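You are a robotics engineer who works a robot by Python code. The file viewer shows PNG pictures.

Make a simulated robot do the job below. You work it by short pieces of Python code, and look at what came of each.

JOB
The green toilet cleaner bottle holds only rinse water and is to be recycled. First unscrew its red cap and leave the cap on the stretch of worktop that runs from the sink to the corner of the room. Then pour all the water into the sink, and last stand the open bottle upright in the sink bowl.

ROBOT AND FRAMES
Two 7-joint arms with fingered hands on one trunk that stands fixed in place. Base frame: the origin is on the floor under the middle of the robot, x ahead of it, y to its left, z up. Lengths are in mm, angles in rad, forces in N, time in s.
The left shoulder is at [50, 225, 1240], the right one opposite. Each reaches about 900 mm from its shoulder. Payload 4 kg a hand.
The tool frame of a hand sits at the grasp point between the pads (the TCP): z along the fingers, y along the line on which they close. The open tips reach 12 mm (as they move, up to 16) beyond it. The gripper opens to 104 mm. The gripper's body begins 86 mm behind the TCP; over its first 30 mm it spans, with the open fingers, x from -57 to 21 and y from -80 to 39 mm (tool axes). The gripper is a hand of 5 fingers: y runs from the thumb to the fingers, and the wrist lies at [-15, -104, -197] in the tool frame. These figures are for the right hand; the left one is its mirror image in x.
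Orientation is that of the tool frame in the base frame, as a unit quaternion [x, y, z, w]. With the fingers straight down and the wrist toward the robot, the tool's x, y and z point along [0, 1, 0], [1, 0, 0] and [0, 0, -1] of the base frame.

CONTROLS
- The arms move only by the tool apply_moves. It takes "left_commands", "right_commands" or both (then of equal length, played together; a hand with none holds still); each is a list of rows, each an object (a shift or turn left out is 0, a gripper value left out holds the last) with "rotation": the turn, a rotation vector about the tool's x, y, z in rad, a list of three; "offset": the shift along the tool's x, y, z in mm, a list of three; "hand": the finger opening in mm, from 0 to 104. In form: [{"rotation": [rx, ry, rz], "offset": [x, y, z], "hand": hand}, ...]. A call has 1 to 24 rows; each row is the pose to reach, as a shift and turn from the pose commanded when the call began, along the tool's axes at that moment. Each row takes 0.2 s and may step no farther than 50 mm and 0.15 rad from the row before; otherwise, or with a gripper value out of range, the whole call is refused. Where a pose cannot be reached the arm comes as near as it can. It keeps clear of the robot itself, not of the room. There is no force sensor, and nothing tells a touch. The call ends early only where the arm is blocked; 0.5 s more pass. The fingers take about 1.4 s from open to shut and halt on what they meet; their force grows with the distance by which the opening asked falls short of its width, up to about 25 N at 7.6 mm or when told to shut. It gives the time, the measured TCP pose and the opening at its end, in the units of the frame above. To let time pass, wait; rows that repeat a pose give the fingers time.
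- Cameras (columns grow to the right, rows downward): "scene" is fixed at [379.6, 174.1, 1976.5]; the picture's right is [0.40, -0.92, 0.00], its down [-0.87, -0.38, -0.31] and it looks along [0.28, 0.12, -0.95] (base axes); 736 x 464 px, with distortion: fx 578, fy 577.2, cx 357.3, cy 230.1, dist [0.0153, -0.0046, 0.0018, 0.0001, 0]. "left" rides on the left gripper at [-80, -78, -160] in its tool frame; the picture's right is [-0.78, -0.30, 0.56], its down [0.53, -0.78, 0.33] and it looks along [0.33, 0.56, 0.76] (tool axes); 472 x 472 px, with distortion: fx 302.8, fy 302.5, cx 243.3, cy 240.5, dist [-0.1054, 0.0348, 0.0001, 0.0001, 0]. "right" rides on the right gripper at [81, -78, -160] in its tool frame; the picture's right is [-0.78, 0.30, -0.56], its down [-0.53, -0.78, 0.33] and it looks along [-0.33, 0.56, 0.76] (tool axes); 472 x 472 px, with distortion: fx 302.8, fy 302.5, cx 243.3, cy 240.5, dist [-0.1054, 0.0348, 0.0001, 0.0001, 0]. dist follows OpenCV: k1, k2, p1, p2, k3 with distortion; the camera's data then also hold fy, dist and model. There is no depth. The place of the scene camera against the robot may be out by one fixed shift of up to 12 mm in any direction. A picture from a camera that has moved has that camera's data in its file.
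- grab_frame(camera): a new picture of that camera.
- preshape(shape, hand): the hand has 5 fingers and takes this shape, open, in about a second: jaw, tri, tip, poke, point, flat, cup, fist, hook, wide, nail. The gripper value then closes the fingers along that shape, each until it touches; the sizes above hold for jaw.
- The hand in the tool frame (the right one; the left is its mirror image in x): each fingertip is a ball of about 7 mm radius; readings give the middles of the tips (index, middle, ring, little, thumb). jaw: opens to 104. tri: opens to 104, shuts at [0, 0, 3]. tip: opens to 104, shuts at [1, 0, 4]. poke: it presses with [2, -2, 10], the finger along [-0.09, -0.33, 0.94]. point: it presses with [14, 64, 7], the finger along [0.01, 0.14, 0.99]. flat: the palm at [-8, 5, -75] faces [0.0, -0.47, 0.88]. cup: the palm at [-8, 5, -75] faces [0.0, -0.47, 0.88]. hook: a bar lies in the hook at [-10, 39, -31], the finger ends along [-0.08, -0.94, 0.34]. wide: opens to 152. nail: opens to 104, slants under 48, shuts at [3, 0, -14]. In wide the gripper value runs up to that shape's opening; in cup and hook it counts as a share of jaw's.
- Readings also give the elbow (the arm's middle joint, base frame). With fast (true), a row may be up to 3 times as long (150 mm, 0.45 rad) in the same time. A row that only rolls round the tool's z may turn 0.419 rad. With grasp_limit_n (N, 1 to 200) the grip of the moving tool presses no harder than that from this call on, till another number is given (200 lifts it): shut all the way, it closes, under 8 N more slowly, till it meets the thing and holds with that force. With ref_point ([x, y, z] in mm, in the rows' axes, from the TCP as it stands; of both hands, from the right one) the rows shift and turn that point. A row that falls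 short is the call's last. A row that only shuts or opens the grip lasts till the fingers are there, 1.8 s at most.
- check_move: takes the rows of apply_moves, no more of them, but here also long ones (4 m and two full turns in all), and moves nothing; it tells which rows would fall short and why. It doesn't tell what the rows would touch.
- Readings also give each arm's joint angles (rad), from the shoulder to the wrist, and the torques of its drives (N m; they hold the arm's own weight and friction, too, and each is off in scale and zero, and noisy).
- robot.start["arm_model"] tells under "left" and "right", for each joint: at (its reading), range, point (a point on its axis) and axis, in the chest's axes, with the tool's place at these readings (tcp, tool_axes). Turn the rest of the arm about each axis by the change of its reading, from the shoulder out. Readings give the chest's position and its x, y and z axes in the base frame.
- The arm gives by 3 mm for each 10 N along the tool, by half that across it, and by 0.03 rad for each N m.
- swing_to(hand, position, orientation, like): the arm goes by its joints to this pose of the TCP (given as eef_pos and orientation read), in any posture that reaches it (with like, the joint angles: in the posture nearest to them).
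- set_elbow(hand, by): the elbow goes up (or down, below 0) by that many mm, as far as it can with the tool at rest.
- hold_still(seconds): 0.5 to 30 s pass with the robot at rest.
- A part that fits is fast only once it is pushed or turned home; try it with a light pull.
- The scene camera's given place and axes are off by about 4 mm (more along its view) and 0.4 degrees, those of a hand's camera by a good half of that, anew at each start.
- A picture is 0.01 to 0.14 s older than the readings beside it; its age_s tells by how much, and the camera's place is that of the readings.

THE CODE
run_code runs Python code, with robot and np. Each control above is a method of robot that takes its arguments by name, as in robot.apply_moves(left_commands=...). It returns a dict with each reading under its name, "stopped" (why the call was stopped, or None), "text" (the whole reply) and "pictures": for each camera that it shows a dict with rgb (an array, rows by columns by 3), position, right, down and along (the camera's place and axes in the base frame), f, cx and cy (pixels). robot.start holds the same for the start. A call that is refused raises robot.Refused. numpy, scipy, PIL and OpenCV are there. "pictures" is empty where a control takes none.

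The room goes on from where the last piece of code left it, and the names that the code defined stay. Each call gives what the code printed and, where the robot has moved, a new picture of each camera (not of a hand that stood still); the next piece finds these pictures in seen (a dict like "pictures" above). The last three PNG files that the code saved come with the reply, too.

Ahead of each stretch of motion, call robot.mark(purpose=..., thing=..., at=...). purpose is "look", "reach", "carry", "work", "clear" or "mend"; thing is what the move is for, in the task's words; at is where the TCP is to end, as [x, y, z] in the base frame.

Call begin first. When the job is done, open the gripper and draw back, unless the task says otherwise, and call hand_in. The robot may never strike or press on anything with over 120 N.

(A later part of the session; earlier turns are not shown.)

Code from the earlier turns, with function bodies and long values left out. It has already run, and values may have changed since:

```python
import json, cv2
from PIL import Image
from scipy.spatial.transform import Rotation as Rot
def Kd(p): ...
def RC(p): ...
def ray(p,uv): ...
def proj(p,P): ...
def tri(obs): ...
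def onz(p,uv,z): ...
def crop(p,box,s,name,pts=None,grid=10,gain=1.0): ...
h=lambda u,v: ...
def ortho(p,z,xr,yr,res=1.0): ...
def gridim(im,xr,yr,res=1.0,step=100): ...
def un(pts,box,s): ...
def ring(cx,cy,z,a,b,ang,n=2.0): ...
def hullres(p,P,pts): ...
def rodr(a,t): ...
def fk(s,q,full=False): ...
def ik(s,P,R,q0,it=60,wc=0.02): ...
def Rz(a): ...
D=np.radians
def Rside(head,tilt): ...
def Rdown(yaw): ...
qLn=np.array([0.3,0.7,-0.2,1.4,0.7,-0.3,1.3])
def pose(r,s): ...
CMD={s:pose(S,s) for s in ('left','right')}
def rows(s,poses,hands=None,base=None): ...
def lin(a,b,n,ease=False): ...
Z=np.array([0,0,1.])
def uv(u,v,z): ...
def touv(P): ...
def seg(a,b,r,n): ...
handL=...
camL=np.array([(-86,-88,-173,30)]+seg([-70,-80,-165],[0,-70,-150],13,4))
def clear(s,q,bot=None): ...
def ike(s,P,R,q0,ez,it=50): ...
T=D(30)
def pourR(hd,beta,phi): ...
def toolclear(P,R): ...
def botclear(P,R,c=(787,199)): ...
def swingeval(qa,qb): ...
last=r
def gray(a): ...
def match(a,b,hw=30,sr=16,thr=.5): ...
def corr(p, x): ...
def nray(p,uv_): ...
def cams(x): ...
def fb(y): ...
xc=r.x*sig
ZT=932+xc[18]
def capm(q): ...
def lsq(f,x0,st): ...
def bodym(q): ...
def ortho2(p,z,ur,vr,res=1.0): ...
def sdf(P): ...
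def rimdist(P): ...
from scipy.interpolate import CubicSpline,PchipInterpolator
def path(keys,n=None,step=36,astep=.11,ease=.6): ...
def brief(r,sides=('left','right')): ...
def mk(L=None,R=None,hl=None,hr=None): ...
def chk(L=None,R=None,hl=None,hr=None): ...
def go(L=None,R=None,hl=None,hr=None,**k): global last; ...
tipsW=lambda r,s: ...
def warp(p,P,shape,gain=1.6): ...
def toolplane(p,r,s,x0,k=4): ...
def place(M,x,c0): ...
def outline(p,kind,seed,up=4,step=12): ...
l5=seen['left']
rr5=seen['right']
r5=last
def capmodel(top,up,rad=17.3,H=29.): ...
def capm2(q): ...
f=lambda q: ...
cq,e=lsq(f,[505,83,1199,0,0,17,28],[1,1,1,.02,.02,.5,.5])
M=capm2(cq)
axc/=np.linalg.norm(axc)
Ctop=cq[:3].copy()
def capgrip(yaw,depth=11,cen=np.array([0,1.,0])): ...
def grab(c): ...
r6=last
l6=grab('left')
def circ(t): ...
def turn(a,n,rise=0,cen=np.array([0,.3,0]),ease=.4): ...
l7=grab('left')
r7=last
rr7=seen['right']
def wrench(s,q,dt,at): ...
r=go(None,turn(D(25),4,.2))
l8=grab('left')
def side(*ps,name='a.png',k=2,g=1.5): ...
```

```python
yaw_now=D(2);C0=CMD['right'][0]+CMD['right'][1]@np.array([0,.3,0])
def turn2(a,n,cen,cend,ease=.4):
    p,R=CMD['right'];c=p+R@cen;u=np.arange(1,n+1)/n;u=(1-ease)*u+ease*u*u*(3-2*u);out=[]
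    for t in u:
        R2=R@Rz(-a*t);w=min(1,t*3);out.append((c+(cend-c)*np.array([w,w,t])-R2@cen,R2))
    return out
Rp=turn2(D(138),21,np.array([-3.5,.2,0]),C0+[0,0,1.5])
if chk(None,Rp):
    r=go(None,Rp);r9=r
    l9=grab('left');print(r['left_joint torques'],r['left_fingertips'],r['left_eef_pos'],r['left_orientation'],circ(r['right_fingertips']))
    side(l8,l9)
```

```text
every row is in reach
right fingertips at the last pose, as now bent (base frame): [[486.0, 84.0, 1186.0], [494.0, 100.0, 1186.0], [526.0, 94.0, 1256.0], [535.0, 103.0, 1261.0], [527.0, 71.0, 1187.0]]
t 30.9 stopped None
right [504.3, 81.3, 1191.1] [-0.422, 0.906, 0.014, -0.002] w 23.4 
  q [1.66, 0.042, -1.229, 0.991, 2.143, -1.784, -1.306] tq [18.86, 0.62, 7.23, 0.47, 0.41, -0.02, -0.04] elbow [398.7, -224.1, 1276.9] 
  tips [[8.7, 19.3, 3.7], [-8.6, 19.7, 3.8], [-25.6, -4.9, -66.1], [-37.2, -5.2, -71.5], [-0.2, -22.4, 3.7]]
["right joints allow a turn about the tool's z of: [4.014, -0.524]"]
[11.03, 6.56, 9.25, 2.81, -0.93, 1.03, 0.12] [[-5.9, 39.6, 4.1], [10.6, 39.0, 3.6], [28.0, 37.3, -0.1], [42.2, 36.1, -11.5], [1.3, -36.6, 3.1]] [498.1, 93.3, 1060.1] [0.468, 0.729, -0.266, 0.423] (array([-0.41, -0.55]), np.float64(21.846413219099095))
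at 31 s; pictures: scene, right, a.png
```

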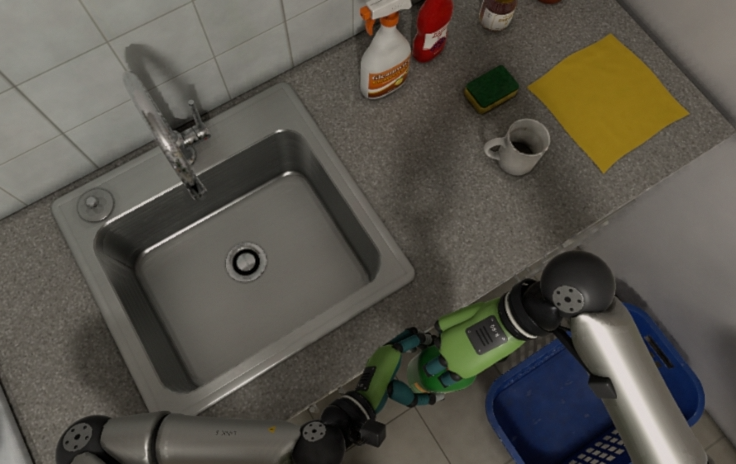

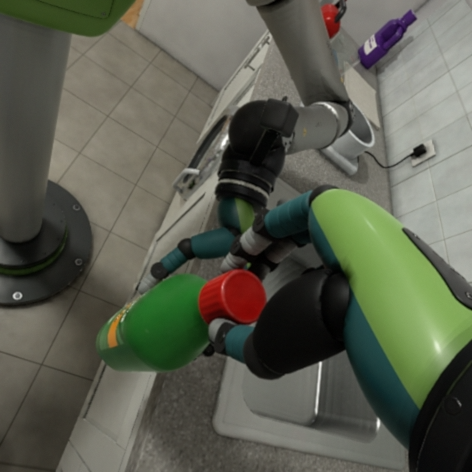

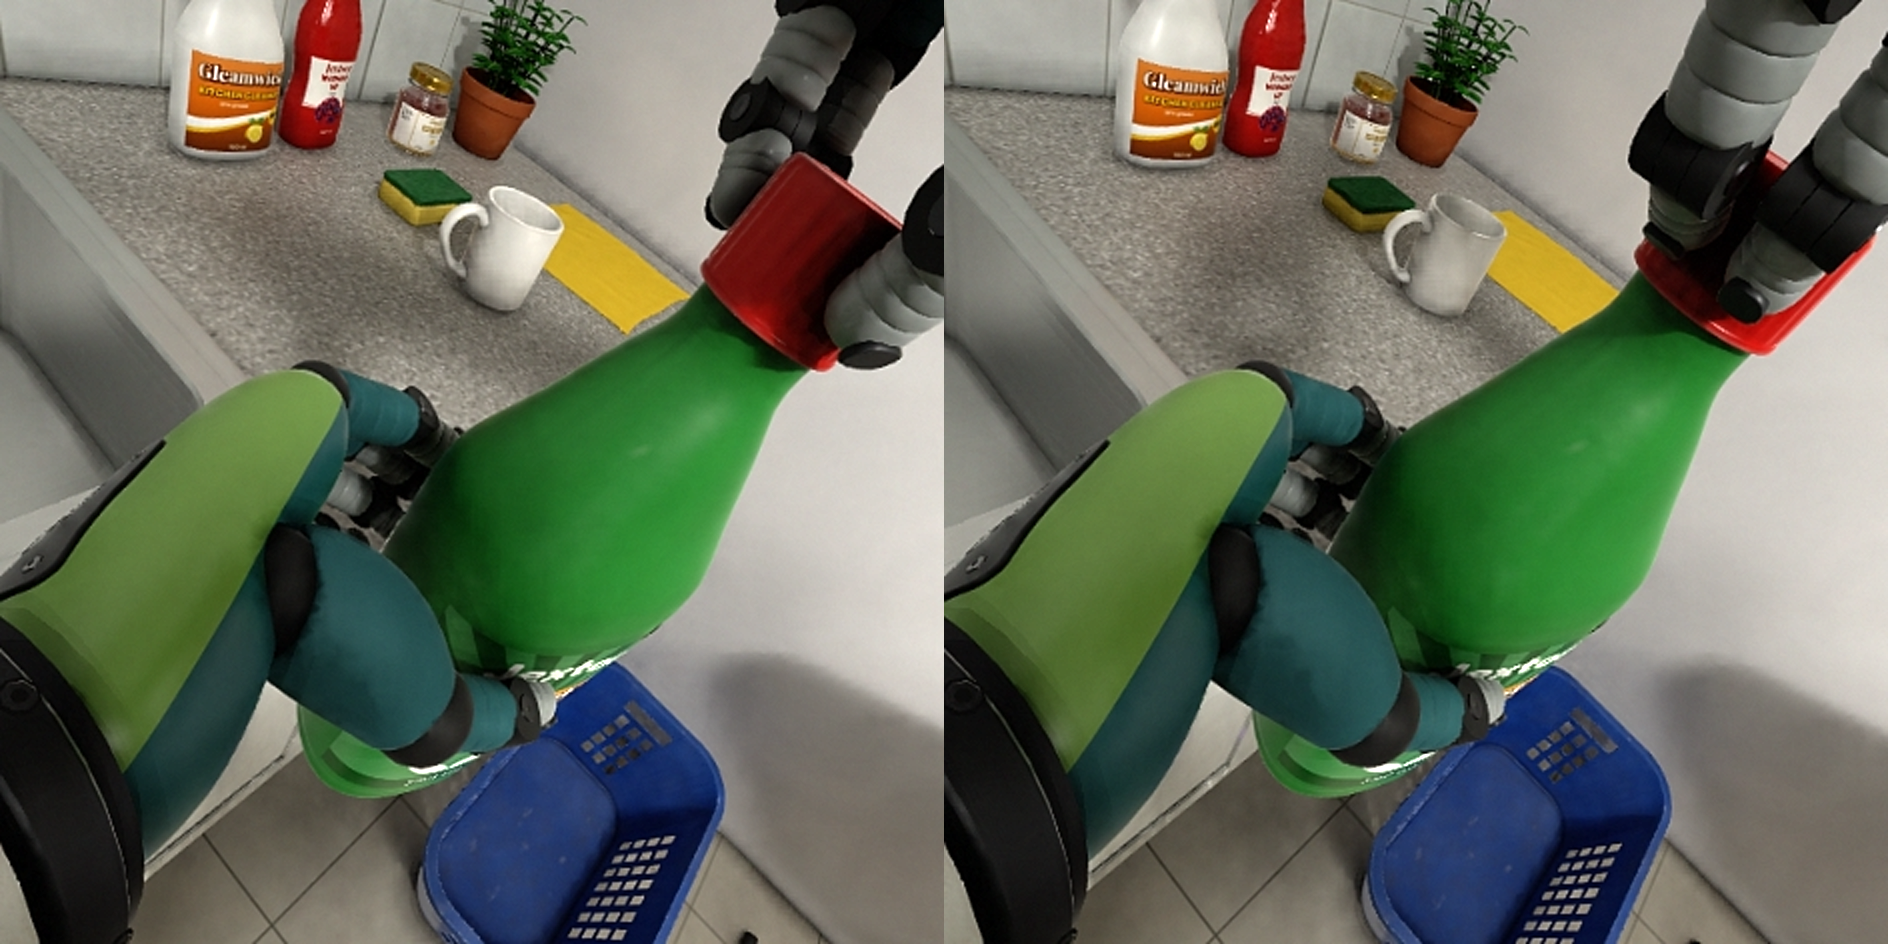

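```python
def back(a,pend,n=11,w=60):
    p,R=CMD['right'];u=np.arange(1,n+1)/n;u=.55*u+.45*u*u*(3-2*u);a1=a-.2
    out=[(p,R)]+[(p,R@Rz(a1*t)) for t in u]+[((p+pend)/2,R@Rz(a-.07)),(pend,R@Rz(a))]
    return out,[w]*len(out)
robot.mark(purpose='reach',thing='red cap',at=[508,82,1190])
Rp,hr=back(D(198),np.array([507.3,82.0,1190.5]))
if chk(None,Rp,None,hr):
    r=go(None,Rp,None,hr);r10=r
    l10=grab('left');print(r['left_joint torques'],r['left_fingertips'],r['left_eef_pos'],r['left_orientation'])
    side(l5,l10)
```

```text
right hand would fall short: row 12, 13, 14 (row 12: joint 5, 6 at its end (1 is at the shoulder); short by 1.0 mm and 2.356 rad; another posture of the arm reaches the last pose)
right fingertips at the last pose, as now bent (base frame): [[524.0, 70.0, 1185.0], [509.0, 60.0, 1185.0], [483.0, 71.0, 1255.0], [473.0, 65.0, 1260.0], [495.0, 100.0, 1187.0]]
at 31 s; pictures: scene
```

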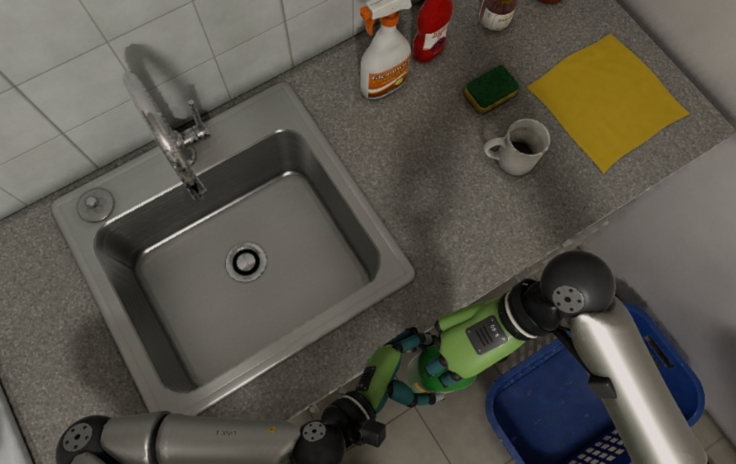

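```python
def rows(s,poses,hands=None,base=None):
    p0,R0=base or CMD[s];out=[];prev=np.zeros(3)
    for i,(p,R) in enumerate(poses):
        v=Rot.from_matrix(R0.T@R).as_rotvec();n=np.linalg.norm(v)
        if n>1e-6:v=min([v,v*(n-2*np.pi)/n],key=lambda a:np.linalg.norm(a-prev))
        prev=v;d={'offset':(R0.T@(np.array(p)-p0)).round(3).tolist(),'rotation':v.round(5).tolist()}
        if hands is not None and hands[i] is not None:d['hand']=float(hands[i])
        out.append(d)
    return out
if chk(None,Rp,None,hr):
    r=go(None,Rp,None,hr);r10=r
    l10=grab('left');print(r['left_joint torques'],r['left_fingertips'],r['left_eef_pos'],r['left_orientation'])
    side(l5,l10)
```

```text
every row is in reach
right fingertips at the last pose, as now bent (base frame): [[524.0, 70.0, 1185.0], [509.0, 60.0, 1185.0], [483.0, 71.0, 1255.0], [473.0, 65.0, 1260.0], [495.0, 100.0, 1187.0]]
t 35.1 stopped None
right [505.9, 81.2, 1188.2] [0.962, 0.273, -0.003, -0.013] w 59.6 
  q [2.061, -0.126, -1.733, 1.293, 1.653, -1.944, 2.309] tq [16.26, 3.82, 7.03, -3.28, -0.8, -0.44, -0.09] elbow [356.4, -162.4, 1398.8] 
  tips [[9.0, 37.0, 3.4], [-9.5, 37.1, 3.9], [-24.9, -7.4, -55.1], [-36.1, -8.4, -61.7], [-0.2, -38.0, 2.9]]
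["right joints allow a turn about the tool's z of: [0.524, -3.84]"]
[9.95, 6.6, 8.23, 2.74, -0.88, 0.89, -0.09] [[-5.9, 39.6, 4.1], [10.6, 39.0, 3.6], [27.1, 36.8, 0.8], [42.2, 36.1, -11.5], [0.1, -36.8, 3.1]] [498.2, 93.2, 1060.3] [0.467, 0.729, -0.269, 0.422]
at 35 s; pictures: scene, right, a.png
```

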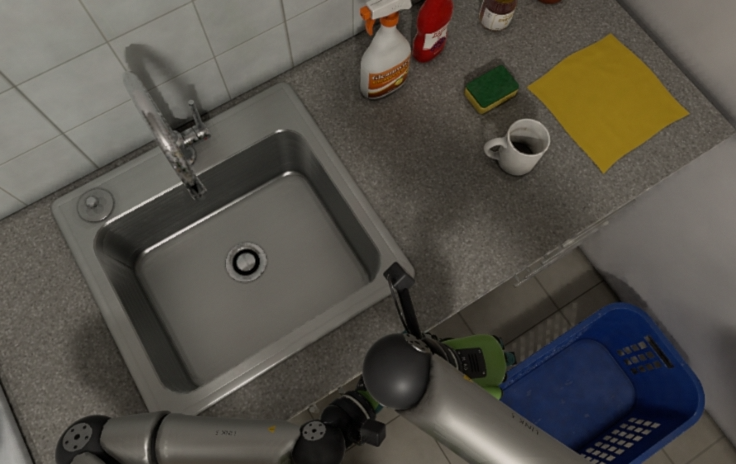

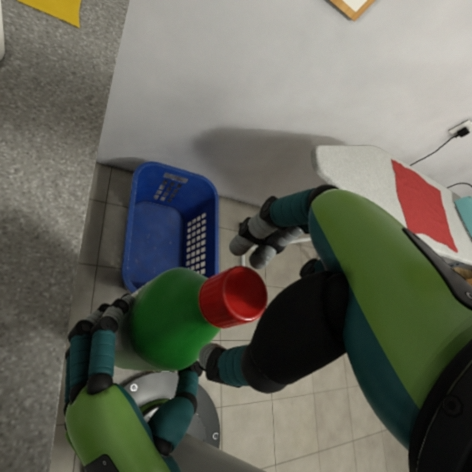

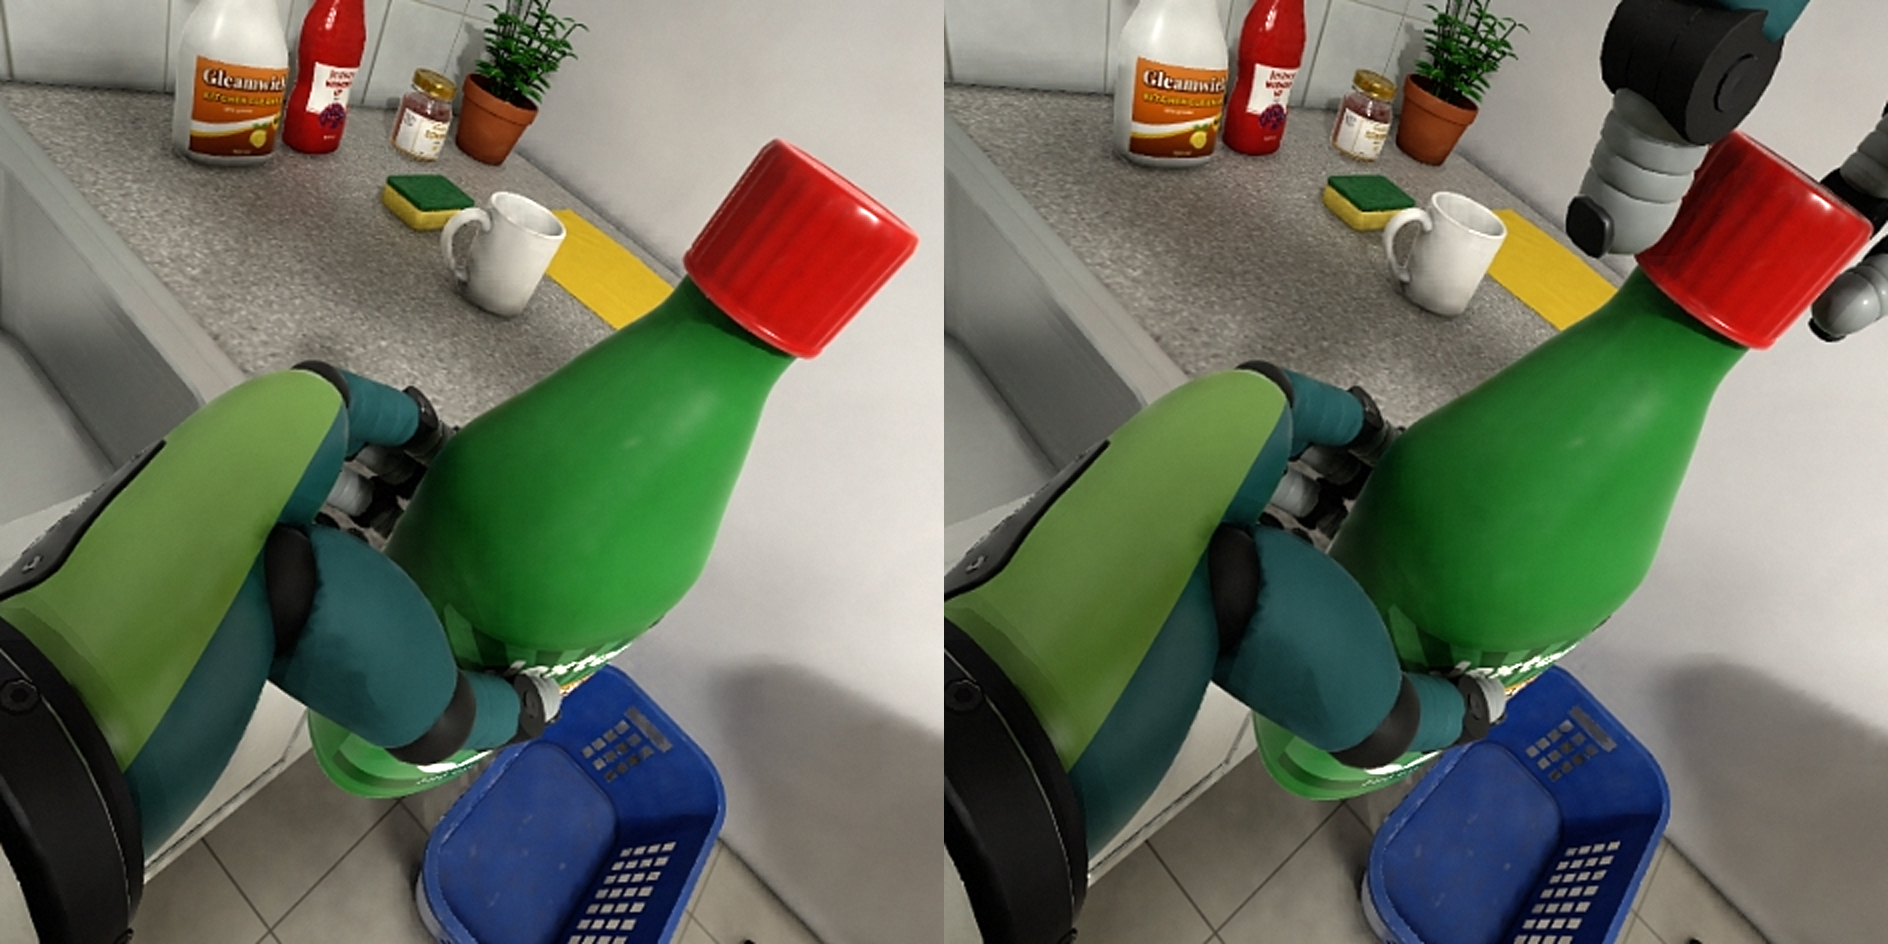

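```python
rr10=seen['right']
def fitcap(pr,seed,z0,pl=None,seedl=None):
    o=outline(pr,'red',seed,step=6);H=cv2.convexHull(o.astype(np.float32))[:,0];c=corr(pr,xc[6:12])
    f=lambda q:np.r_[hullres(c,capmodel(q,np.array([cq[3],cq[4],1]),cq[5]-.4,cq[6]),H),(q[2]-z0)*3]
    q,e=lsq(f,[508,82,z0],[1,1,1]);return q,e,H
o5=fitcap(rr5,(200,303),cq[2]);print(o5[:2])
o10=fitcap(rr10,(240,293),cq[2]+2.2);print(o10[:2])
crop(rr10,(160,220,300,380),6,'a.png',gain=1.4,pts=np.r_[o10[2],proj(corr(rr10,xc[6:12]),capmodel(o10[0],Z))])
print(pose(last,'right')[0]-CMD['right'][0])
```

```text
(array([ 508.68,   82.12, 1199.28]), np.float64(0.5875935809042149))
(array([ 506.76,   81.3 , 1201.67]), np.float64(0.4336986052068162))
[-1.4 -0.8 -2.3]
at 35 s; pictures: a.png
```

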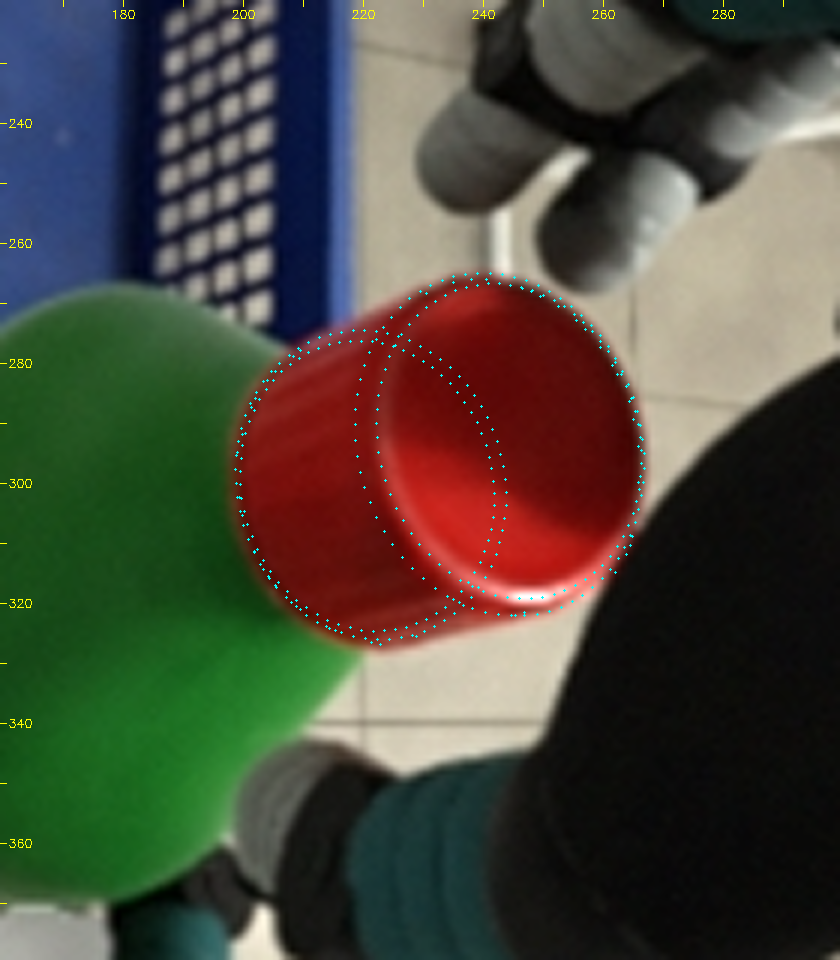

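```python
robot.mark(purpose='work',thing='red cap',at=[507,82,1194])
p,R=CMD['right'];tg=(p+[.6,.2,1.8],R)
r=go(None,[tg,tg],None,[52,0]);print(circ(r['right_fingertips']))
cen=np.r_[circ(r['right_fingertips'])[0]*.5,0]
Rp=turn(D(194),24,2.6,cen=cen,ease=.12)
if chk(None,Rp):
    r=go(None,Rp);l11=grab('left');r11=r
    p,R=CMD['right'];r=go(None,[(p+axc*2.5,R),(p+axc*5,R)]);l12=grab('left');r12=r
    for x_ in (r11,r12):print(x_['left_joint torques'],x_['left_eef_pos'],x_['right_eef_pos'],circ(x_['right_fingertips']))
    side(l11,l12)
```

```text
t 37.0 stopped None
right [506.2, 81.3, 1190.8] [0.961, 0.275, -0.003, -0.013] w 26.5 
  q [2.065, -0.126, -1.73, 1.292, 1.653, -1.948, 2.302] tq [16.14, 3.6, 7.46, -3.2, -0.72, -0.45, -0.02] elbow [353.2, -159.6, 1400.0] 
  tips [[9.1, 20.1, 4.1], [-9.0, 20.0, 3.4], [-25.0, -7.0, -58.3], [-35.8, -8.2, -64.4], [0.0, -22.1, 3.1]]
["right joints allow a turn about the tool's z of: [0.524, -3.84]"]
(array([ 0.16, -0.05]), np.float64(22.047016522608068))
every row is in reach
right fingertips at the last pose, as now bent (base frame): [[487.0, 89.0, 1190.0], [500.0, 101.0, 1190.0], [530.0, 94.0, 1252.0], [539.0, 101.0, 1258.0], [524.0, 66.0, 1190.0]]
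t 42.3 stopped None
right [508.3, 82.0, 1193.2] [-0.389, 0.921, 0.013, -0.001] w 21.4 
  q [1.662, 0.059, -1.223, 1.014, 2.131, -1.744, -1.243] tq [19.88, -0.01, 7.97, 0.51, 0.48, 0.12, -0.03] elbow [395.9, -225.7, 1276.1] 
  tips [[9.4, 19.0, 3.6], [-10.0, 17.9, 4.2], [-25.0, -3.2, -64.7], [-37.1, -4.7, -71.6], [1.2, -23.2, 3.2]]
["right joints allow a turn about the tool's z of: [3.84, -0.524]"]
t 43.2 stopped None
right [506.6, 82.0, 1198.4] [-0.388, 0.922, 0.011, -0.001] w 21.4 
  q [1.67, 0.056, -1.218, 1.009, 2.133, -1.751, -1.236] tq [19.52, -0.12, 8.1, 0.16, 0.48, 0.14, -0.09] elbow [397.4, -227.7, 1282.4] 
  tips [[10.9, 18.1, 4.6], [-8.1, 19.2, 4.1], [-25.0, -3.2, -64.7], [-37.1, -4.7, -71.6], [1.3, -23.0, 2.9]]
["right joints allow a turn about the tool's z of: [3.84, -0.524]"]
[10.23, 6.57, 8.35, 2.49, -0.8, 0.73, -0.04] [498.1, 93.1, 1060.3] [508.3, 82.0, 1193.2] (array([ 0.82, -1.23]), np.float64(21.974696227696427))
[9.83, 6.35, 8.56, 2.64, -0.94, 0.71, 0.02] [498.1, 93.2, 1060.4] [506.6, 82.0, 1198.4] (array([ 0.26, -1.09]), np.float64(21.93947368904898))
at 43 s; pictures: scene, right, a.png
```

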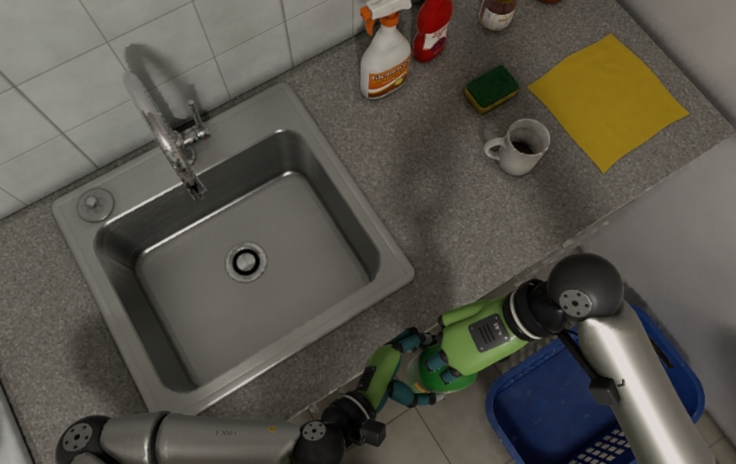

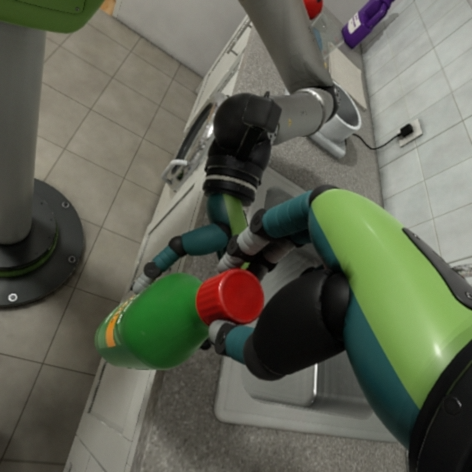

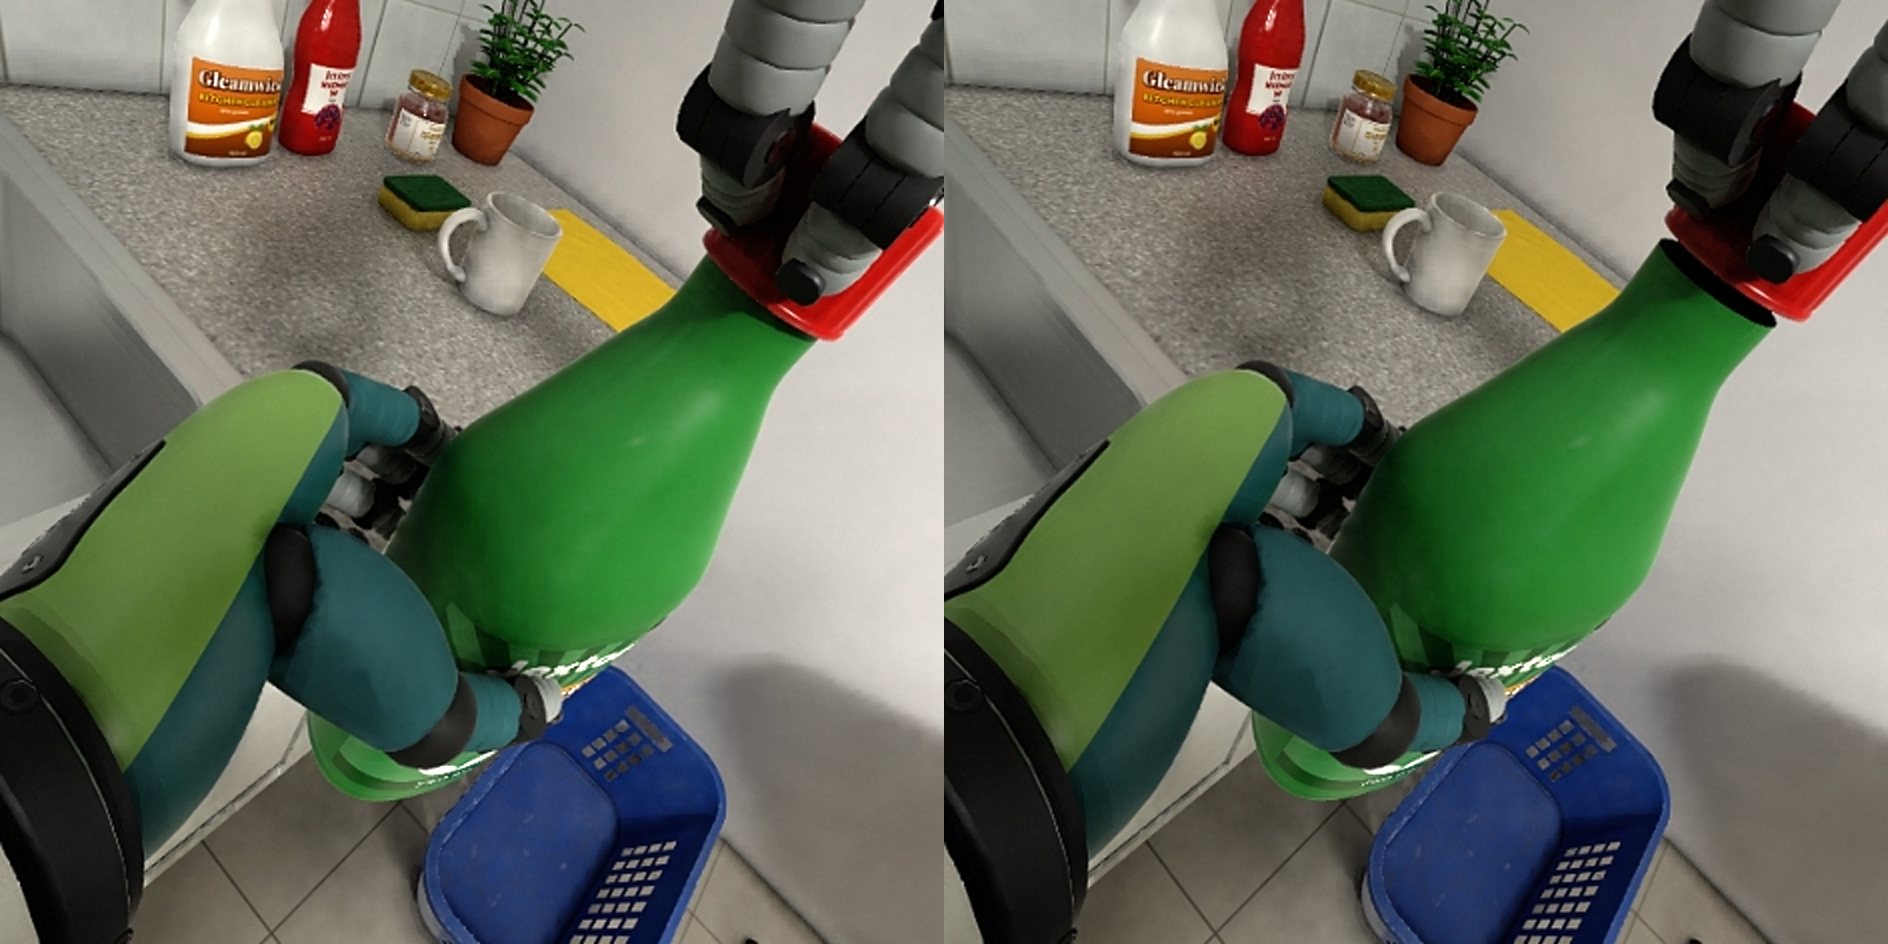

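```python
rr12=seen['right'];crop(rr12,(60,0,472,260),3,'a.png',gain=1.3)
c_=corr(rr12,xc[6:12])
for px in [(250,40),(262,10),(240,62),(352,40),(335,150),(385,150)]:print(px,touv(onz(c_,px,ZT)).round())
for px in [(110,15),(200,80),(160,48)]:print('floor',px,touv(onz(c_,px,0)).round())
for (u,v) in ((340,-275),(355,-270),(370,-260),(400,-275)):
    for yaw in (10,20,30):
        q,e1,e2=ik('right',uv(u,v,ZT+17),Rdown(D(yaw)),[1.5,0,-1.2,.7,1.4,-1.2,.5]);print(u,v,uv(u,v,0)[:2].round(),yaw,q,round(e1,1),clear('right',q))
```

```text
(250, 40) [[-732. -355.  907.]]
(262, 10) [[-982. -344.  907.]]
(240, 62) [[-585. -366.  907.]]
(352, 40) [[-1512.   192.   907.]]
(335, 150) [[-516.   23.  907.]]
(385, 150) [[-761.  338.  907.]]
floor (110, 15) [[-1779. -1003.     0.]]
floor (200, 80) [[-1738.  -315.     0.]]
floor (160, 48) [[-1787.  -648.     0.]]
340 -275 [711. 119.] 10 [ 1.27 -0.17 -1.31  0.7   0.7  -1.05  0.79] 0.0 {'hand': (-4, 406), 'cam': (149, 319), 'arm': (160, 400)}
340 -275 [711. 119.] 20 [ 1.26 -0.14 -1.28  0.72  0.79 -0.98  0.57] 0.0 {'hand': (-4, 416), 'cam': (149, 337), 'arm': (161, 417)}
340 -275 [711. 119.] 30 [ 1.25 -0.12 -1.24  0.7   0.9  -0.93  0.31] 0.0 {'hand': (-4, 413), 'cam': (149, 357), 'arm': (161, 433)}
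355 -270 [726. 114.] 10 [ 1.28 -0.21 -1.28  0.58  0.72 -1.    0.72] 0.0 {'hand': (-4, 412), 'cam': (149, 324), 'arm': (160, 405)}
355 -270 [726. 114.] 20 [ 1.27 -0.18 -1.25  0.59  0.81 -0.94  0.49] 0.0 {'hand': (-4, 424), 'cam': (149, 342), 'arm': (160, 423)}
355 -270 [726. 114.] 30 [ 1.27 -0.17 -1.2   0.56  0.93 -0.9   0.21] 0.0 {'hand': (-4, 422), 'cam': (149, 362), 'arm': (161, 439)}
370 -260 [744. 114.] 10 [ 1.32 -0.34 -1.21  0.28  0.75 -0.89  0.56] 0.0 {'hand': (-4, 414), 'cam': (149, 326), 'arm': (160, 407)}
370 -260 [744. 114.] 20 [ 1.31 -0.3  -1.17  0.31  0.86 -0.85  0.32] 0.0 {'hand': (-4, 427), 'cam': (149, 343), 'arm': (160, 425)}
370 -260 [744. 114.] 30 [ 1.33 -0.33 -1.09  0.21  0.99 -0.81 -0.02] 0.0 {'hand': (-4, 428), 'cam': (149, 363), 'arm': (160, 441)}
400 -275 [760.  85.] 10 [ 1.34 -0.33 -1.17  0.2   0.79 -0.85  0.46] 0.0 {'hand': (-4, 446), 'cam': (149, 357), 'arm': (160, 438)}
400 -275 [760.  85.] 20 [ 1.34 -0.3  -1.12  0.21  0.9  -0.82  0.2 ] 0.0 {'hand': (-4, 459), 'cam': (149, 374), 'arm': (161, 456)}
400 -275 [760.  85.] 30 [ 1.36 -0.33 -1.02  0.1   1.03 -0.78 -0.15] 2.1 {'hand': (-3, 461), 'cam': (149, 394), 'arm': (161, 473)}
at 43 s; pictures: a.png
```

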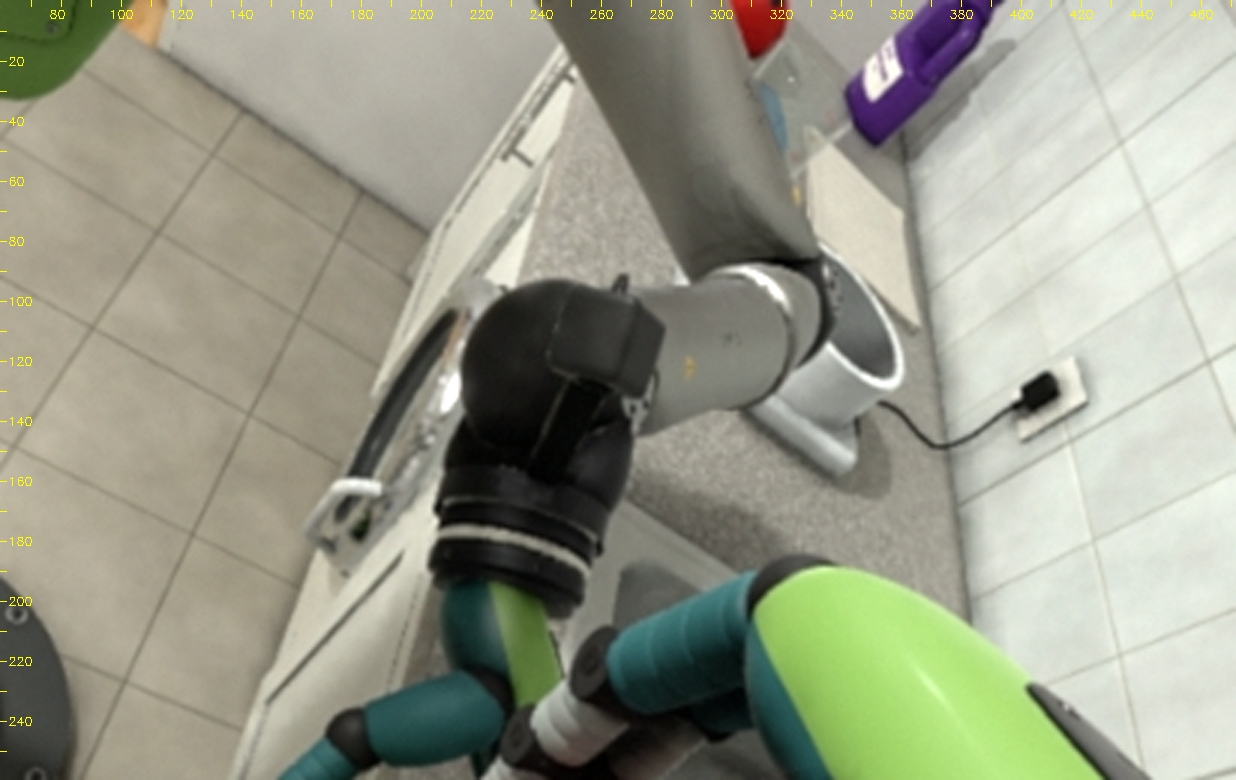

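```python
PL,RL=pose(r5,'left');axb=np.array([.015,-.022,1]);axb/=np.linalg.norm(axb)
upT=RL.T@axb;mouthT=RL.T@(cq[:3]-axb*22.5-PL);baseT=mouthT-upT*246
print(upT,mouthT,baseT)
botT=np.array(seg(baseT+upT*28,baseT+upT*160,46,5)+seg(baseT+upT*195,baseT+upT*232,24,2))
res=[]
for hd_ in range(-45,21,10):
  for beta in (15,25,35,45):
    for u in range(-110,61,20):
      for v in range(-110,11,20):
        R,p=pourR(D(hd_),D(beta),0);M_=uv(u,v,0)
        st=min(rimdist(M_)[0],rimdist(M_+p*140)[0]+50)
        if st<105:continue
        for m0 in (1000,1015,1030):
          w=1e9;wt=1e9
          for phi,mz in ((140,m0),(115,m0),(90,m0),(65,m0+45),(40,m0+110)):
            R,p=pourR(D(hd_),D(beta),D(phi));c=toolclear(uv(u,v,mz)-R@mouthT,R);w=min(w,min(x[0] for x in c.values()));wt=min(wt,min(x[1] for x in c.values()))
            if w<25 or wt<45:break
          if w>=25 and wt>=45:res.append((m0,-wt,w,int(st),hd_,beta,u,v));break
res.sort();print(len(res))
for m0,wt,w,st,hd_,beta,u,v in [x for x in res if x[0]==1000][:15]+[x for x in res if x[0]==1015][:20]+[x for x in res if x[0]==1030][:20]:
    q=qLn.copy();wa=1e9;em=0;mx=0
    for phi,mz in ((20,m0+160),(40,m0+110),(65,m0+45),(90,m0),(115,m0),(140,m0)):
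        R,p=pourR(D(hd_),D(beta),D(phi));q,e1,e2=ike('left',uv(u,v,mz)-R@mouthT,R,q,1110,it=25);wa=min(wa,min(clear('left',q)['arm']));em=max(em,e1)
    print(m0,'tap',-wt,'rim',w,'st',st,hd_,beta,(u,v),'arm',wa,'err',round(em),q.round(1))
```

```text
[-0.88  0.   -0.48] [-109.02    4.59  -45.97] [107.29   3.96  71.18]
137
1000 tap 72 rim 30 st 105 15 45 (30, -110) arm 83 err 98 [ 0.7  0.8 -1.   1.8 -0.9 -2.   0.1]
1000 tap 65 rim 30 st 105 5 45 (30, -110) arm 98 err 39 [ 0.8  0.9 -1.1  1.9 -0.8 -2.   0.3]
1000 tap 58 rim 34 st 105 -5 45 (30, -110) arm 98 err 0 [ 0.8  1.1 -1.2  2.  -0.7 -1.9  0.4]
1000 tap 52 rim 30 st 112 15 45 (30, -90) arm 96 err 78 [ 0.8  0.8 -1.   1.8 -0.8 -2.   0.2]
1000 tap 45 rim 30 st 112 5 45 (30, -90) arm 98 err 29 [ 0.8  1.  -1.1  1.9 -0.7 -2.   0.3]
1015 tap 75 rim 27 st 105 15 45 (10, -110) arm 83 err 95 [ 0.7  0.8 -0.9  1.9 -0.9 -2.   0.1]
1015 tap 74 rim 26 st 105 15 35 (10, -110) arm 74 err 42 [ 0.7  1.1 -1.1  2.  -0.9 -2.   0.4]
1015 tap 69 rim 36 st 105 15 35 (30, -110) arm 74 err 45 [ 0.8  1.  -1.2  2.  -0.8 -2.   0.4]
1015 tap 68 rim 26 st 105 5 45 (10, -110) arm 113 err 35 [ 0.7  1.  -1.   2.  -0.8 -2.   0.2]
1015 tap 65 rim 29 st 105 5 35 (10, -110) arm 75 err 0 [ 0.5  1.2 -1.   2.1 -0.9 -1.8  0.5]
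1015 tap 61 rim 30 st 105 -5 45 (10, -110) arm 113 err 0 [ 0.7  1.1 -1.   2.1 -0.7 -1.9  0.4]
1015 tap 56 rim 26 st 125 15 35 (10, -90) arm 74 err 29 [ 0.7  1.1 -1.1  2.  -0.8 -2.   0.4]
1015 tap 56 rim 27 st 125 15 45 (10, -90) arm 93 err 75 [ 0.7  0.9 -0.9  1.8 -0.9 -2.   0.2]
1015 tap 56 rim 36 st 105 5 35 (30, -110) arm 75 err 0 [ 0.6  1.1 -1.1  2.1 -0.9 -1.8  0.5]
1015 tap 50 rim 36 st 112 15 35 (30, -90) arm 74 err 33 [ 0.8  1.  -1.2  2.  -0.8 -2.   0.4]
1015 tap 49 rim 26 st 125 5 45 (10, -90) arm 113 err 25 [ 0.7  1.  -1.   2.  -0.7 -2.   0.3]
1015 tap 48 rim 29 st 125 5 35 (10, -90) arm 75 err 0 [ 0.5  1.2 -0.9  2.1 -0.9 -1.7  0.5]
1030 tap 101 rim 28 st 105 15 45 (-50, -110) arm 86 err 73 [ 0.5  1.  -0.7  2.1 -0.9 -2.   0.1]
1030 tap 100 rim 28 st 105 15 35 (-50, -110) arm 89 err 19 [ 0.3  1.2 -0.8  2.2 -0.9 -1.9  0.4]
1030 tap 97 rim 28 st 105 5 45 (-50, -110) arm 119 err 20 [ 0.5  1.1 -0.8  2.2 -0.8 -2.   0.2]
1030 tap 93 rim 27 st 105 15 25 (-50, -110) arm 51 err 0 [-0.3  1.2 -0.2  2.2 -1.1 -1.5  0.6]
1030 tap 93 rim 28 st 105 5 35 (-50, -110) arm 90 err 0 [-0.   1.2 -0.4  2.2 -0.9 -1.7  0.5]
1030 tap 92 rim 29 st 105 15 45 (-30, -110) arm 86 err 83 [ 0.6  0.9 -0.8  2.  -0.9 -2.   0.1]
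1030 tap 89 rim 28 st 105 15 35 (-30, -110) arm 89 err 27 [ 0.5  1.2 -0.9  2.2 -0.9 -2.   0.4]
1030 tap 89 rim 29 st 105 -5 45 (-50, -110) arm 128 err 0 [ 0.2  1.2 -0.6  2.2 -0.8 -1.8  0.3]
1030 tap 84 rim 29 st 105 5 45 (-30, -110) arm 117 err 26 [ 0.6  1.1 -0.9  2.1 -0.8 -2.   0.2]
1030 tap 83 rim 28 st 125 15 45 (-50, -90) arm 93 err 55 [ 0.5  1.  -0.8  2.  -0.9 -2.   0.1]
1030 tap 82 rim 26 st 119 -35 35 (-110, -30) arm 90 err 0 [-0.8  1.   0.7  1.8 -1.8 -0.5  1.8]
1030 tap 82 rim 26 st 119 -25 25 (-110, -30) arm 51 err 0 [-0.8  1.   0.6  1.7 -2.1 -0.7  2.2]
1030 tap 82 rim 28 st 125 15 35 (-50, -90) arm 90 err 9 [ 0.3  1.2 -0.7  2.1 -0.9 -1.9  0.4]
1030 tap 82 rim 32 st 105 15 45 (-10, -110) arm 84 err 90 [ 0.6  0.9 -0.8  2.  -0.9 -2.   0. ]
1030 tap 81 rim 27 st 105 15 25 (-30, -110) arm 51 err 0 [-0.1  1.2 -0.4  2.2 -1.1 -1.6  0.6]
1030 tap 81 rim 28 st 105 5 35 (-30, -110) arm 90 err 0 [ 0.2  1.2 -0.6  2.2 -0.9 -1.7  0.5]
1030 tap 81 rim 28 st 125 5 45 (-50, -90) arm 128 err 10 [ 0.5  1.1 -0.8  2.1 -0.7 -2.   0.3]
1030 tap 79 rim 27 st 125 15 25 (-50, -90) arm 51 err 0 [-0.3  1.2 -0.2  2.2 -1.1 -1.5  0.7]
1030 tap 79 rim 28 st 125 5 35 (-50, -90) arm 90 err 0 [-0.1  1.2 -0.3  2.2 -0.9 -1.6  0.5]
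1030 tap 79 rim 31 st 105 15 35 (-10, -110) arm 89 err 34 [ 0.6  1.1 -1.   2.1 -0.9 -2.   0.4]
at 43 s; pictures: none, as the robot has not moved
```

```python
HP,BP=D(-8),D(35)
def pourpose(phi):
    R,p=pourR(HP,BP,D(phi))
    u=np.interp(phi,[0,60,90,150],[-75,-55,-45,-45]);v=np.interp(phi,[0,60,90,150],[-100,-85,-82,-82])
    z=float(PchipInterpolator([0,20,40,60,80,100,125,150],[1185,1180,1152,1100,1045,1026,1032,1036])(phi))
    return uv(u,v,z)-R@mouthT,R
q=np.array([0.,1.1,-.3,2.3,.3,-1.6,2.])
for phi in range(0,151,10):
    P,R=pourpose(phi);q,e,_=ike('left',P,R,q,1100);print(phi,P.round(),q.round(1),round(e),clear('left',q,botT),fk('left',q,True)[2][3].round())
PC=uv(350,-270,ZT+17.5);print(PC)
pr,Rr=CMD['right'];n=24
Rp=[(pr+axc*8,Rr),(pr+axc*18+[2,0,0],Rr)]+path([(pr+axc*18+[2,0,0],Rr),(np.array([570,80,1212.]),Rdown(D(110))),(np.array([690,105,1080.]),Rdown(D(50))),(PC+[0,0,22],Rdown(D(20)))],n=22,ease=.45)
Lp=[CMD['left']]*2+path([CMD['left'],(np.array([480,300,1066.]),Rside(D(-40),T)),pourpose(0)],n=22,ease=.8)
ql=np.array(last['left_joint angles']);qr=np.array(last['right_joint angles'])
def spheres(s,q,bot=None):
    P,R,pts,ax=fk(s,q,True);m=np.array([1 if s=='left' else -1,1,1]);H=np.r_[handL,camL]
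    a=[np.c_[P+(H[:,:3]*m)@R.T,H[:,3]],np.array(seg(pts[5],pts[3],48,10)+seg(pts[3],pts[1],55,8))]
    if bot is not None:a.append(np.c_[P+bot[:,:3]@R.T,bot[:,3]])
    return np.vstack(a)
for i in range(n):
    ql=ike('left',*Lp[i],ql,1090)[0];qr=ik('right',*Rp[i],qr,it=25)[0]
    A,B=spheres('left',ql,botT),spheres('right',qr)
    print(i,int((np.linalg.norm(A[:,None,:3]-B[None,:,:3],axis=2)-A[:,None,3]-B[None,:,3]).min()),Rp[i][0].round(),Lp[i][0].round(),clear('left',ql,botT),ql.round(1))
chk(Lp,Rp)
```

```text
0 [ 454.  496. 1068.] [-0.7  1.   0.6  2.3  0.2 -1.1  2.4] 0 {'hand': (139, 106), 'cam': (218, 248), 'arm': (131, 294), 'bot': (79, 80)} [ -42.  533. 1100.]
10 [ 449.  515. 1069.] [-0.7  1.   0.6  2.3  0.1 -1.2  2.2] 0 {'hand': (141, 109), 'cam': (221, 244), 'arm': (131, 291), 'bot': (87, 78)} [ -41.  533. 1100.]
20 [ 445.  532. 1071.] [-0.7  1.   0.6  2.3  0.1 -1.2  2.1] 0 {'hand': (148, 112), 'cam': (223, 240), 'arm': (131, 287), 'bot': (65, 77)} [ -40.  533. 1100.]
30 [ 441.  549. 1070.] [-0.7  1.   0.6  2.3  0.  -1.2  1.9] 0 {'hand': (148, 116), 'cam': (219, 235), 'arm': (131, 284), 'bot': (49, 78)} [ -40.  534. 1100.]
40 [ 437.  563. 1065.] [-0.7  1.1  0.6  2.3 -0.1 -1.2  1.8] 0 {'hand': (147, 120), 'cam': (209, 231), 'arm': (131, 280), 'bot': (39, 80)} [ -39.  534. 1100.]
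50 [ 435.  576. 1056.] [-0.7  1.1  0.5  2.3 -0.2 -1.2  1.8] 0 {'hand': (127, 122), 'cam': (193, 228), 'arm': (130, 276), 'bot': (35, 80)} [ -37.  534. 1100.]
60 [ 434.  586. 1045.] [-0.7  1.1  0.5  2.2 -0.3 -1.3  1.7] 0 {'hand': (108, 123), 'cam': (173, 225), 'arm': (130, 273), 'bot': (36, 79)} [ -34.  535. 1100.]
70 [ 434.  592. 1034.] [-0.6  1.1  0.4  2.2 -0.5 -1.3  1.6] 0 {'hand': (90, 123), 'cam': (137, 226), 'arm': (117, 272), 'bot': (40, 86)} [ -28.  537. 1100.]
80 [ 435.  595. 1029.] [-0.6  1.1  0.3  2.1 -0.6 -1.3  1.5] 0 {'hand': (80, 118), 'cam': (105, 231), 'arm': (99, 271), 'bot': (52, 94)} [ -21.  538. 1100.]
90 [ 438.  595. 1037.] [-0.6  1.1  0.2  2.1 -0.7 -1.3  1.4] 0 {'hand': (83, 108), 'cam': (84, 235), 'arm': (92, 270), 'bot': (77, 98)} [ -13.  540. 1100.]
100 [ 439.  592. 1051.] [-0.5  1.1  0.2  2.1 -0.7 -1.3  1.3] 0 {'hand': (93, 99), 'cam': (71, 239), 'arm': (91, 270), 'bot': (105, 92)} [  -9.  541. 1100.]
110 [ 442.  587. 1072.] [-0.5  1.1  0.2  2.1 -0.8 -1.3  1.1] 0 {'hand': (105, 87), 'cam': (65, 241), 'arm': (97, 268), 'bot': (133, 83)} [  -6.  541. 1100.]
120 [ 446.  578. 1094.] [-0.5  1.1  0.2  2.2 -0.9 -1.3  1. ] 0 {'hand': (112, 77), 'cam': (62, 242), 'arm': (103, 267), 'bot': (156, 74)} [  -1.  542. 1100.]
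130 [ 452.  567. 1112.] [-0.5  1.1  0.1  2.2 -0.9 -1.3  0.8] 0 {'hand': (116, 68), 'cam': (58, 242), 'arm': (108, 266), 'bot': (166, 66)} [   4.  543. 1100.]
140 [ 459.  554. 1128.] [-0.4  1.1  0.1  2.2 -0.9 -1.2  0.6] 0 {'hand': (119, 61), 'cam': (56, 243), 'arm': (111, 266), 'bot': (168, 59)} [  10.  544. 1100.]
150 [ 467.  539. 1140.] [-0.4  1.2  0.1  2.2 -1.  -1.2  0.5] 0 {'hand': (121, 58), 'cam': (53, 242), 'arm': (112, 266), 'bot': (169, 54)} [  16.  545. 1100.]
[722.24 117.13 924.76]
0 27 [ 508.   82. 1208.] [ 499.   93. 1061.] {'hand': (106, 341), 'cam': (219, 400), 'arm': (120, 320), 'bot': (37, 415)} [ 0.7  1.  -1.   2.4  0.3 -1.   2.2]
1 35 [ 510.   82. 1218.] [ 499.   93. 1061.] {'hand': (106, 341), 'cam': (219, 400), 'arm': (120, 320), 'bot': (37, 415)} [ 0.7  1.  -1.   2.4  0.3 -1.   2.2]
2 33 [ 518.   81. 1218.] [ 499.   99. 1061.] {'hand': (106, 337), 'cam': (219, 397), 'arm': (120, 322), 'bot': (33, 410)} [ 0.7  1.  -0.9  2.4  0.3 -1.   2.2]
3 25 [ 527.   81. 1217.] [ 498.  108. 1061.] {'hand': (107, 329), 'cam': (218, 393), 'arm': (120, 325), 'bot': (28, 400)} [ 0.7  1.  -0.9  2.4  0.3 -1.   2.2]
4 17 [ 537.   80. 1217.] [ 497.  121. 1062.] {'hand': (107, 318), 'cam': (217, 386), 'arm': (120, 329), 'bot': (21, 388)} [ 0.6  1.  -0.9  2.4  0.3 -1.   2.2]
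5 13 [ 548.   80. 1215.] [ 496.  136. 1062.] {'hand': (108, 306), 'cam': (216, 379), 'arm': (120, 332), 'bot': (14, 373)} [ 0.6  1.1 -0.8  2.4  0.3 -1.   2.2]
6 18 [ 560.   80. 1214.] [ 494.  154. 1063.] {'hand': (108, 292), 'cam': (215, 370), 'arm': (120, 336), 'bot': (8, 355)} [ 0.5  1.1 -0.7  2.4  0.3 -1.   2.2]
7 32 [ 572.   80. 1212.] [ 493.  174. 1063.] {'hand': (109, 276), 'cam': (215, 361), 'arm': (120, 338), 'bot': (5, 335)} [ 0.4  1.1 -0.6  2.4  0.3 -1.   2.2]
8 52 [ 585.   81. 1207.] [ 491.  196. 1064.] {'hand': (109, 258), 'cam': (214, 351), 'arm': (120, 338), 'bot': (6, 314)} [ 0.2  1.1 -0.5  2.4  0.3 -1.   2.2]
9 77 [ 598.   82. 1200.] [ 488.  220. 1065.] {'hand': (110, 238), 'cam': (215, 341), 'arm': (120, 335), 'bot': (6, 291)} [ 0.1  1.1 -0.3  2.5  0.3 -1.   2.2]
10 104 [ 612.   84. 1190.] [ 486.  244. 1065.] {'hand': (110, 219), 'cam': (215, 332), 'arm': (120, 330), 'bot': (7, 268)} [-0.   1.1 -0.2  2.5  0.3 -1.   2.2]
11 131 [ 626.   87. 1177.] [ 483.  270. 1066.] {'hand': (111, 201), 'cam': (216, 324), 'arm': (120, 326), 'bot': (7, 244)} [-0.2  1.1 -0.   2.5  0.3 -1.   2.2]
12 156 [ 640.   90. 1161.] [ 481.  295. 1066.] {'hand': (112, 183), 'cam': (216, 316), 'arm': (120, 323), 'bot': (8, 221)} [-0.3  1.1  0.1  2.5  0.3 -1.   2.2]
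13 183 [ 653.   94. 1144.] [ 478.  321. 1066.] {'hand': (115, 166), 'cam': (216, 308), 'arm': (120, 320), 'bot': (8, 197)} [-0.4  1.1  0.2  2.5  0.3 -1.   2.2]
14 211 [ 666.   98. 1126.] [ 475.  346. 1067.] {'hand': (119, 153), 'cam': (217, 299), 'arm': (120, 317), 'bot': (8, 175)} [-0.4  1.1  0.3  2.4  0.3 -1.   2.2]
15 241 [ 677.  101. 1107.] [ 472.  370. 1067.] {'hand': (126, 140), 'cam': (217, 291), 'arm': (120, 315), 'bot': (11, 155)} [-0.5  1.1  0.4  2.4  0.3 -1.   2.2]
16 270 [ 686.  104. 1089.] [ 469.  394. 1067.] {'hand': (132, 126), 'cam': (217, 283), 'arm': (120, 312), 'bot': (19, 136)} [-0.6  1.1  0.4  2.4  0.2 -1.   2.2]
17 280 [ 694.  106. 1070.] [ 466.  416. 1067.] {'hand': (138, 114), 'cam': (217, 276), 'arm': (120, 310), 'bot': (29, 120)} [-0.6  1.   0.5  2.4  0.2 -1.1  2.3]
18 282 [ 701.  109. 1049.] [ 463.  436. 1067.] {'hand': (139, 107), 'cam': (218, 269), 'arm': (120, 307), 'bot': (40, 107)} [-0.6  1.   0.5  2.4  0.2 -1.1  2.3]
19 283 [ 707.  111. 1027.] [ 461.  454. 1067.] {'hand': (140, 103), 'cam': (218, 263), 'arm': (121, 303), 'bot': (51, 97)} [-0.6  1.   0.6  2.4  0.2 -1.1  2.3]
20 283 [ 712.  113. 1004.] [ 458.  469. 1068.] {'hand': (142, 102), 'cam': (218, 258), 'arm': (121, 300), 'bot': (61, 89)} [-0.6  1.   0.6  2.4  0.2 -1.1  2.3]
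21 280 [716. 114. 983.] [ 457.  482. 1068.] {'hand': (145, 103), 'cam': (218, 253), 'arm': (121, 298), 'bot': (69, 84)} [-0.6  1.   0.6  2.4  0.2 -1.1  2.3]
22 278 [720. 116. 963.] [ 455.  491. 1068.] {'hand': (141, 105), 'cam': (218, 250), 'arm': (121, 296), 'bot': (76, 81)} [-0.6  1.   0.6  2.4  0.2 -1.1  2.3]
23 276 [722. 117. 947.] [ 454.  496. 1068.] {'hand': (139, 106), 'cam': (218, 248), 'arm': (121, 294), 'bot': (79, 80)} [-0.6  1.   0.6  2.3  0.2 -1.1  2.3]
every row is in reach
left fingertips at the last pose, as now bent (base frame): [[466.0, 535.0, 1071.0], [458.0, 535.0, 1056.0], [447.0, 535.0, 1043.0], [428.0, 537.0, 1037.0], [452.0, 460.0, 1066.0]]
right fingertips at the last pose, as now bent (base frame): [[734.0, 133.0, 941.0], [742.0, 115.0, 941.0], [726.0, 92.0, 1010.0], [729.0, 80.0, 1016.0], [700.0, 109.0, 942.0]]
at 43 s; pictures: scene
```

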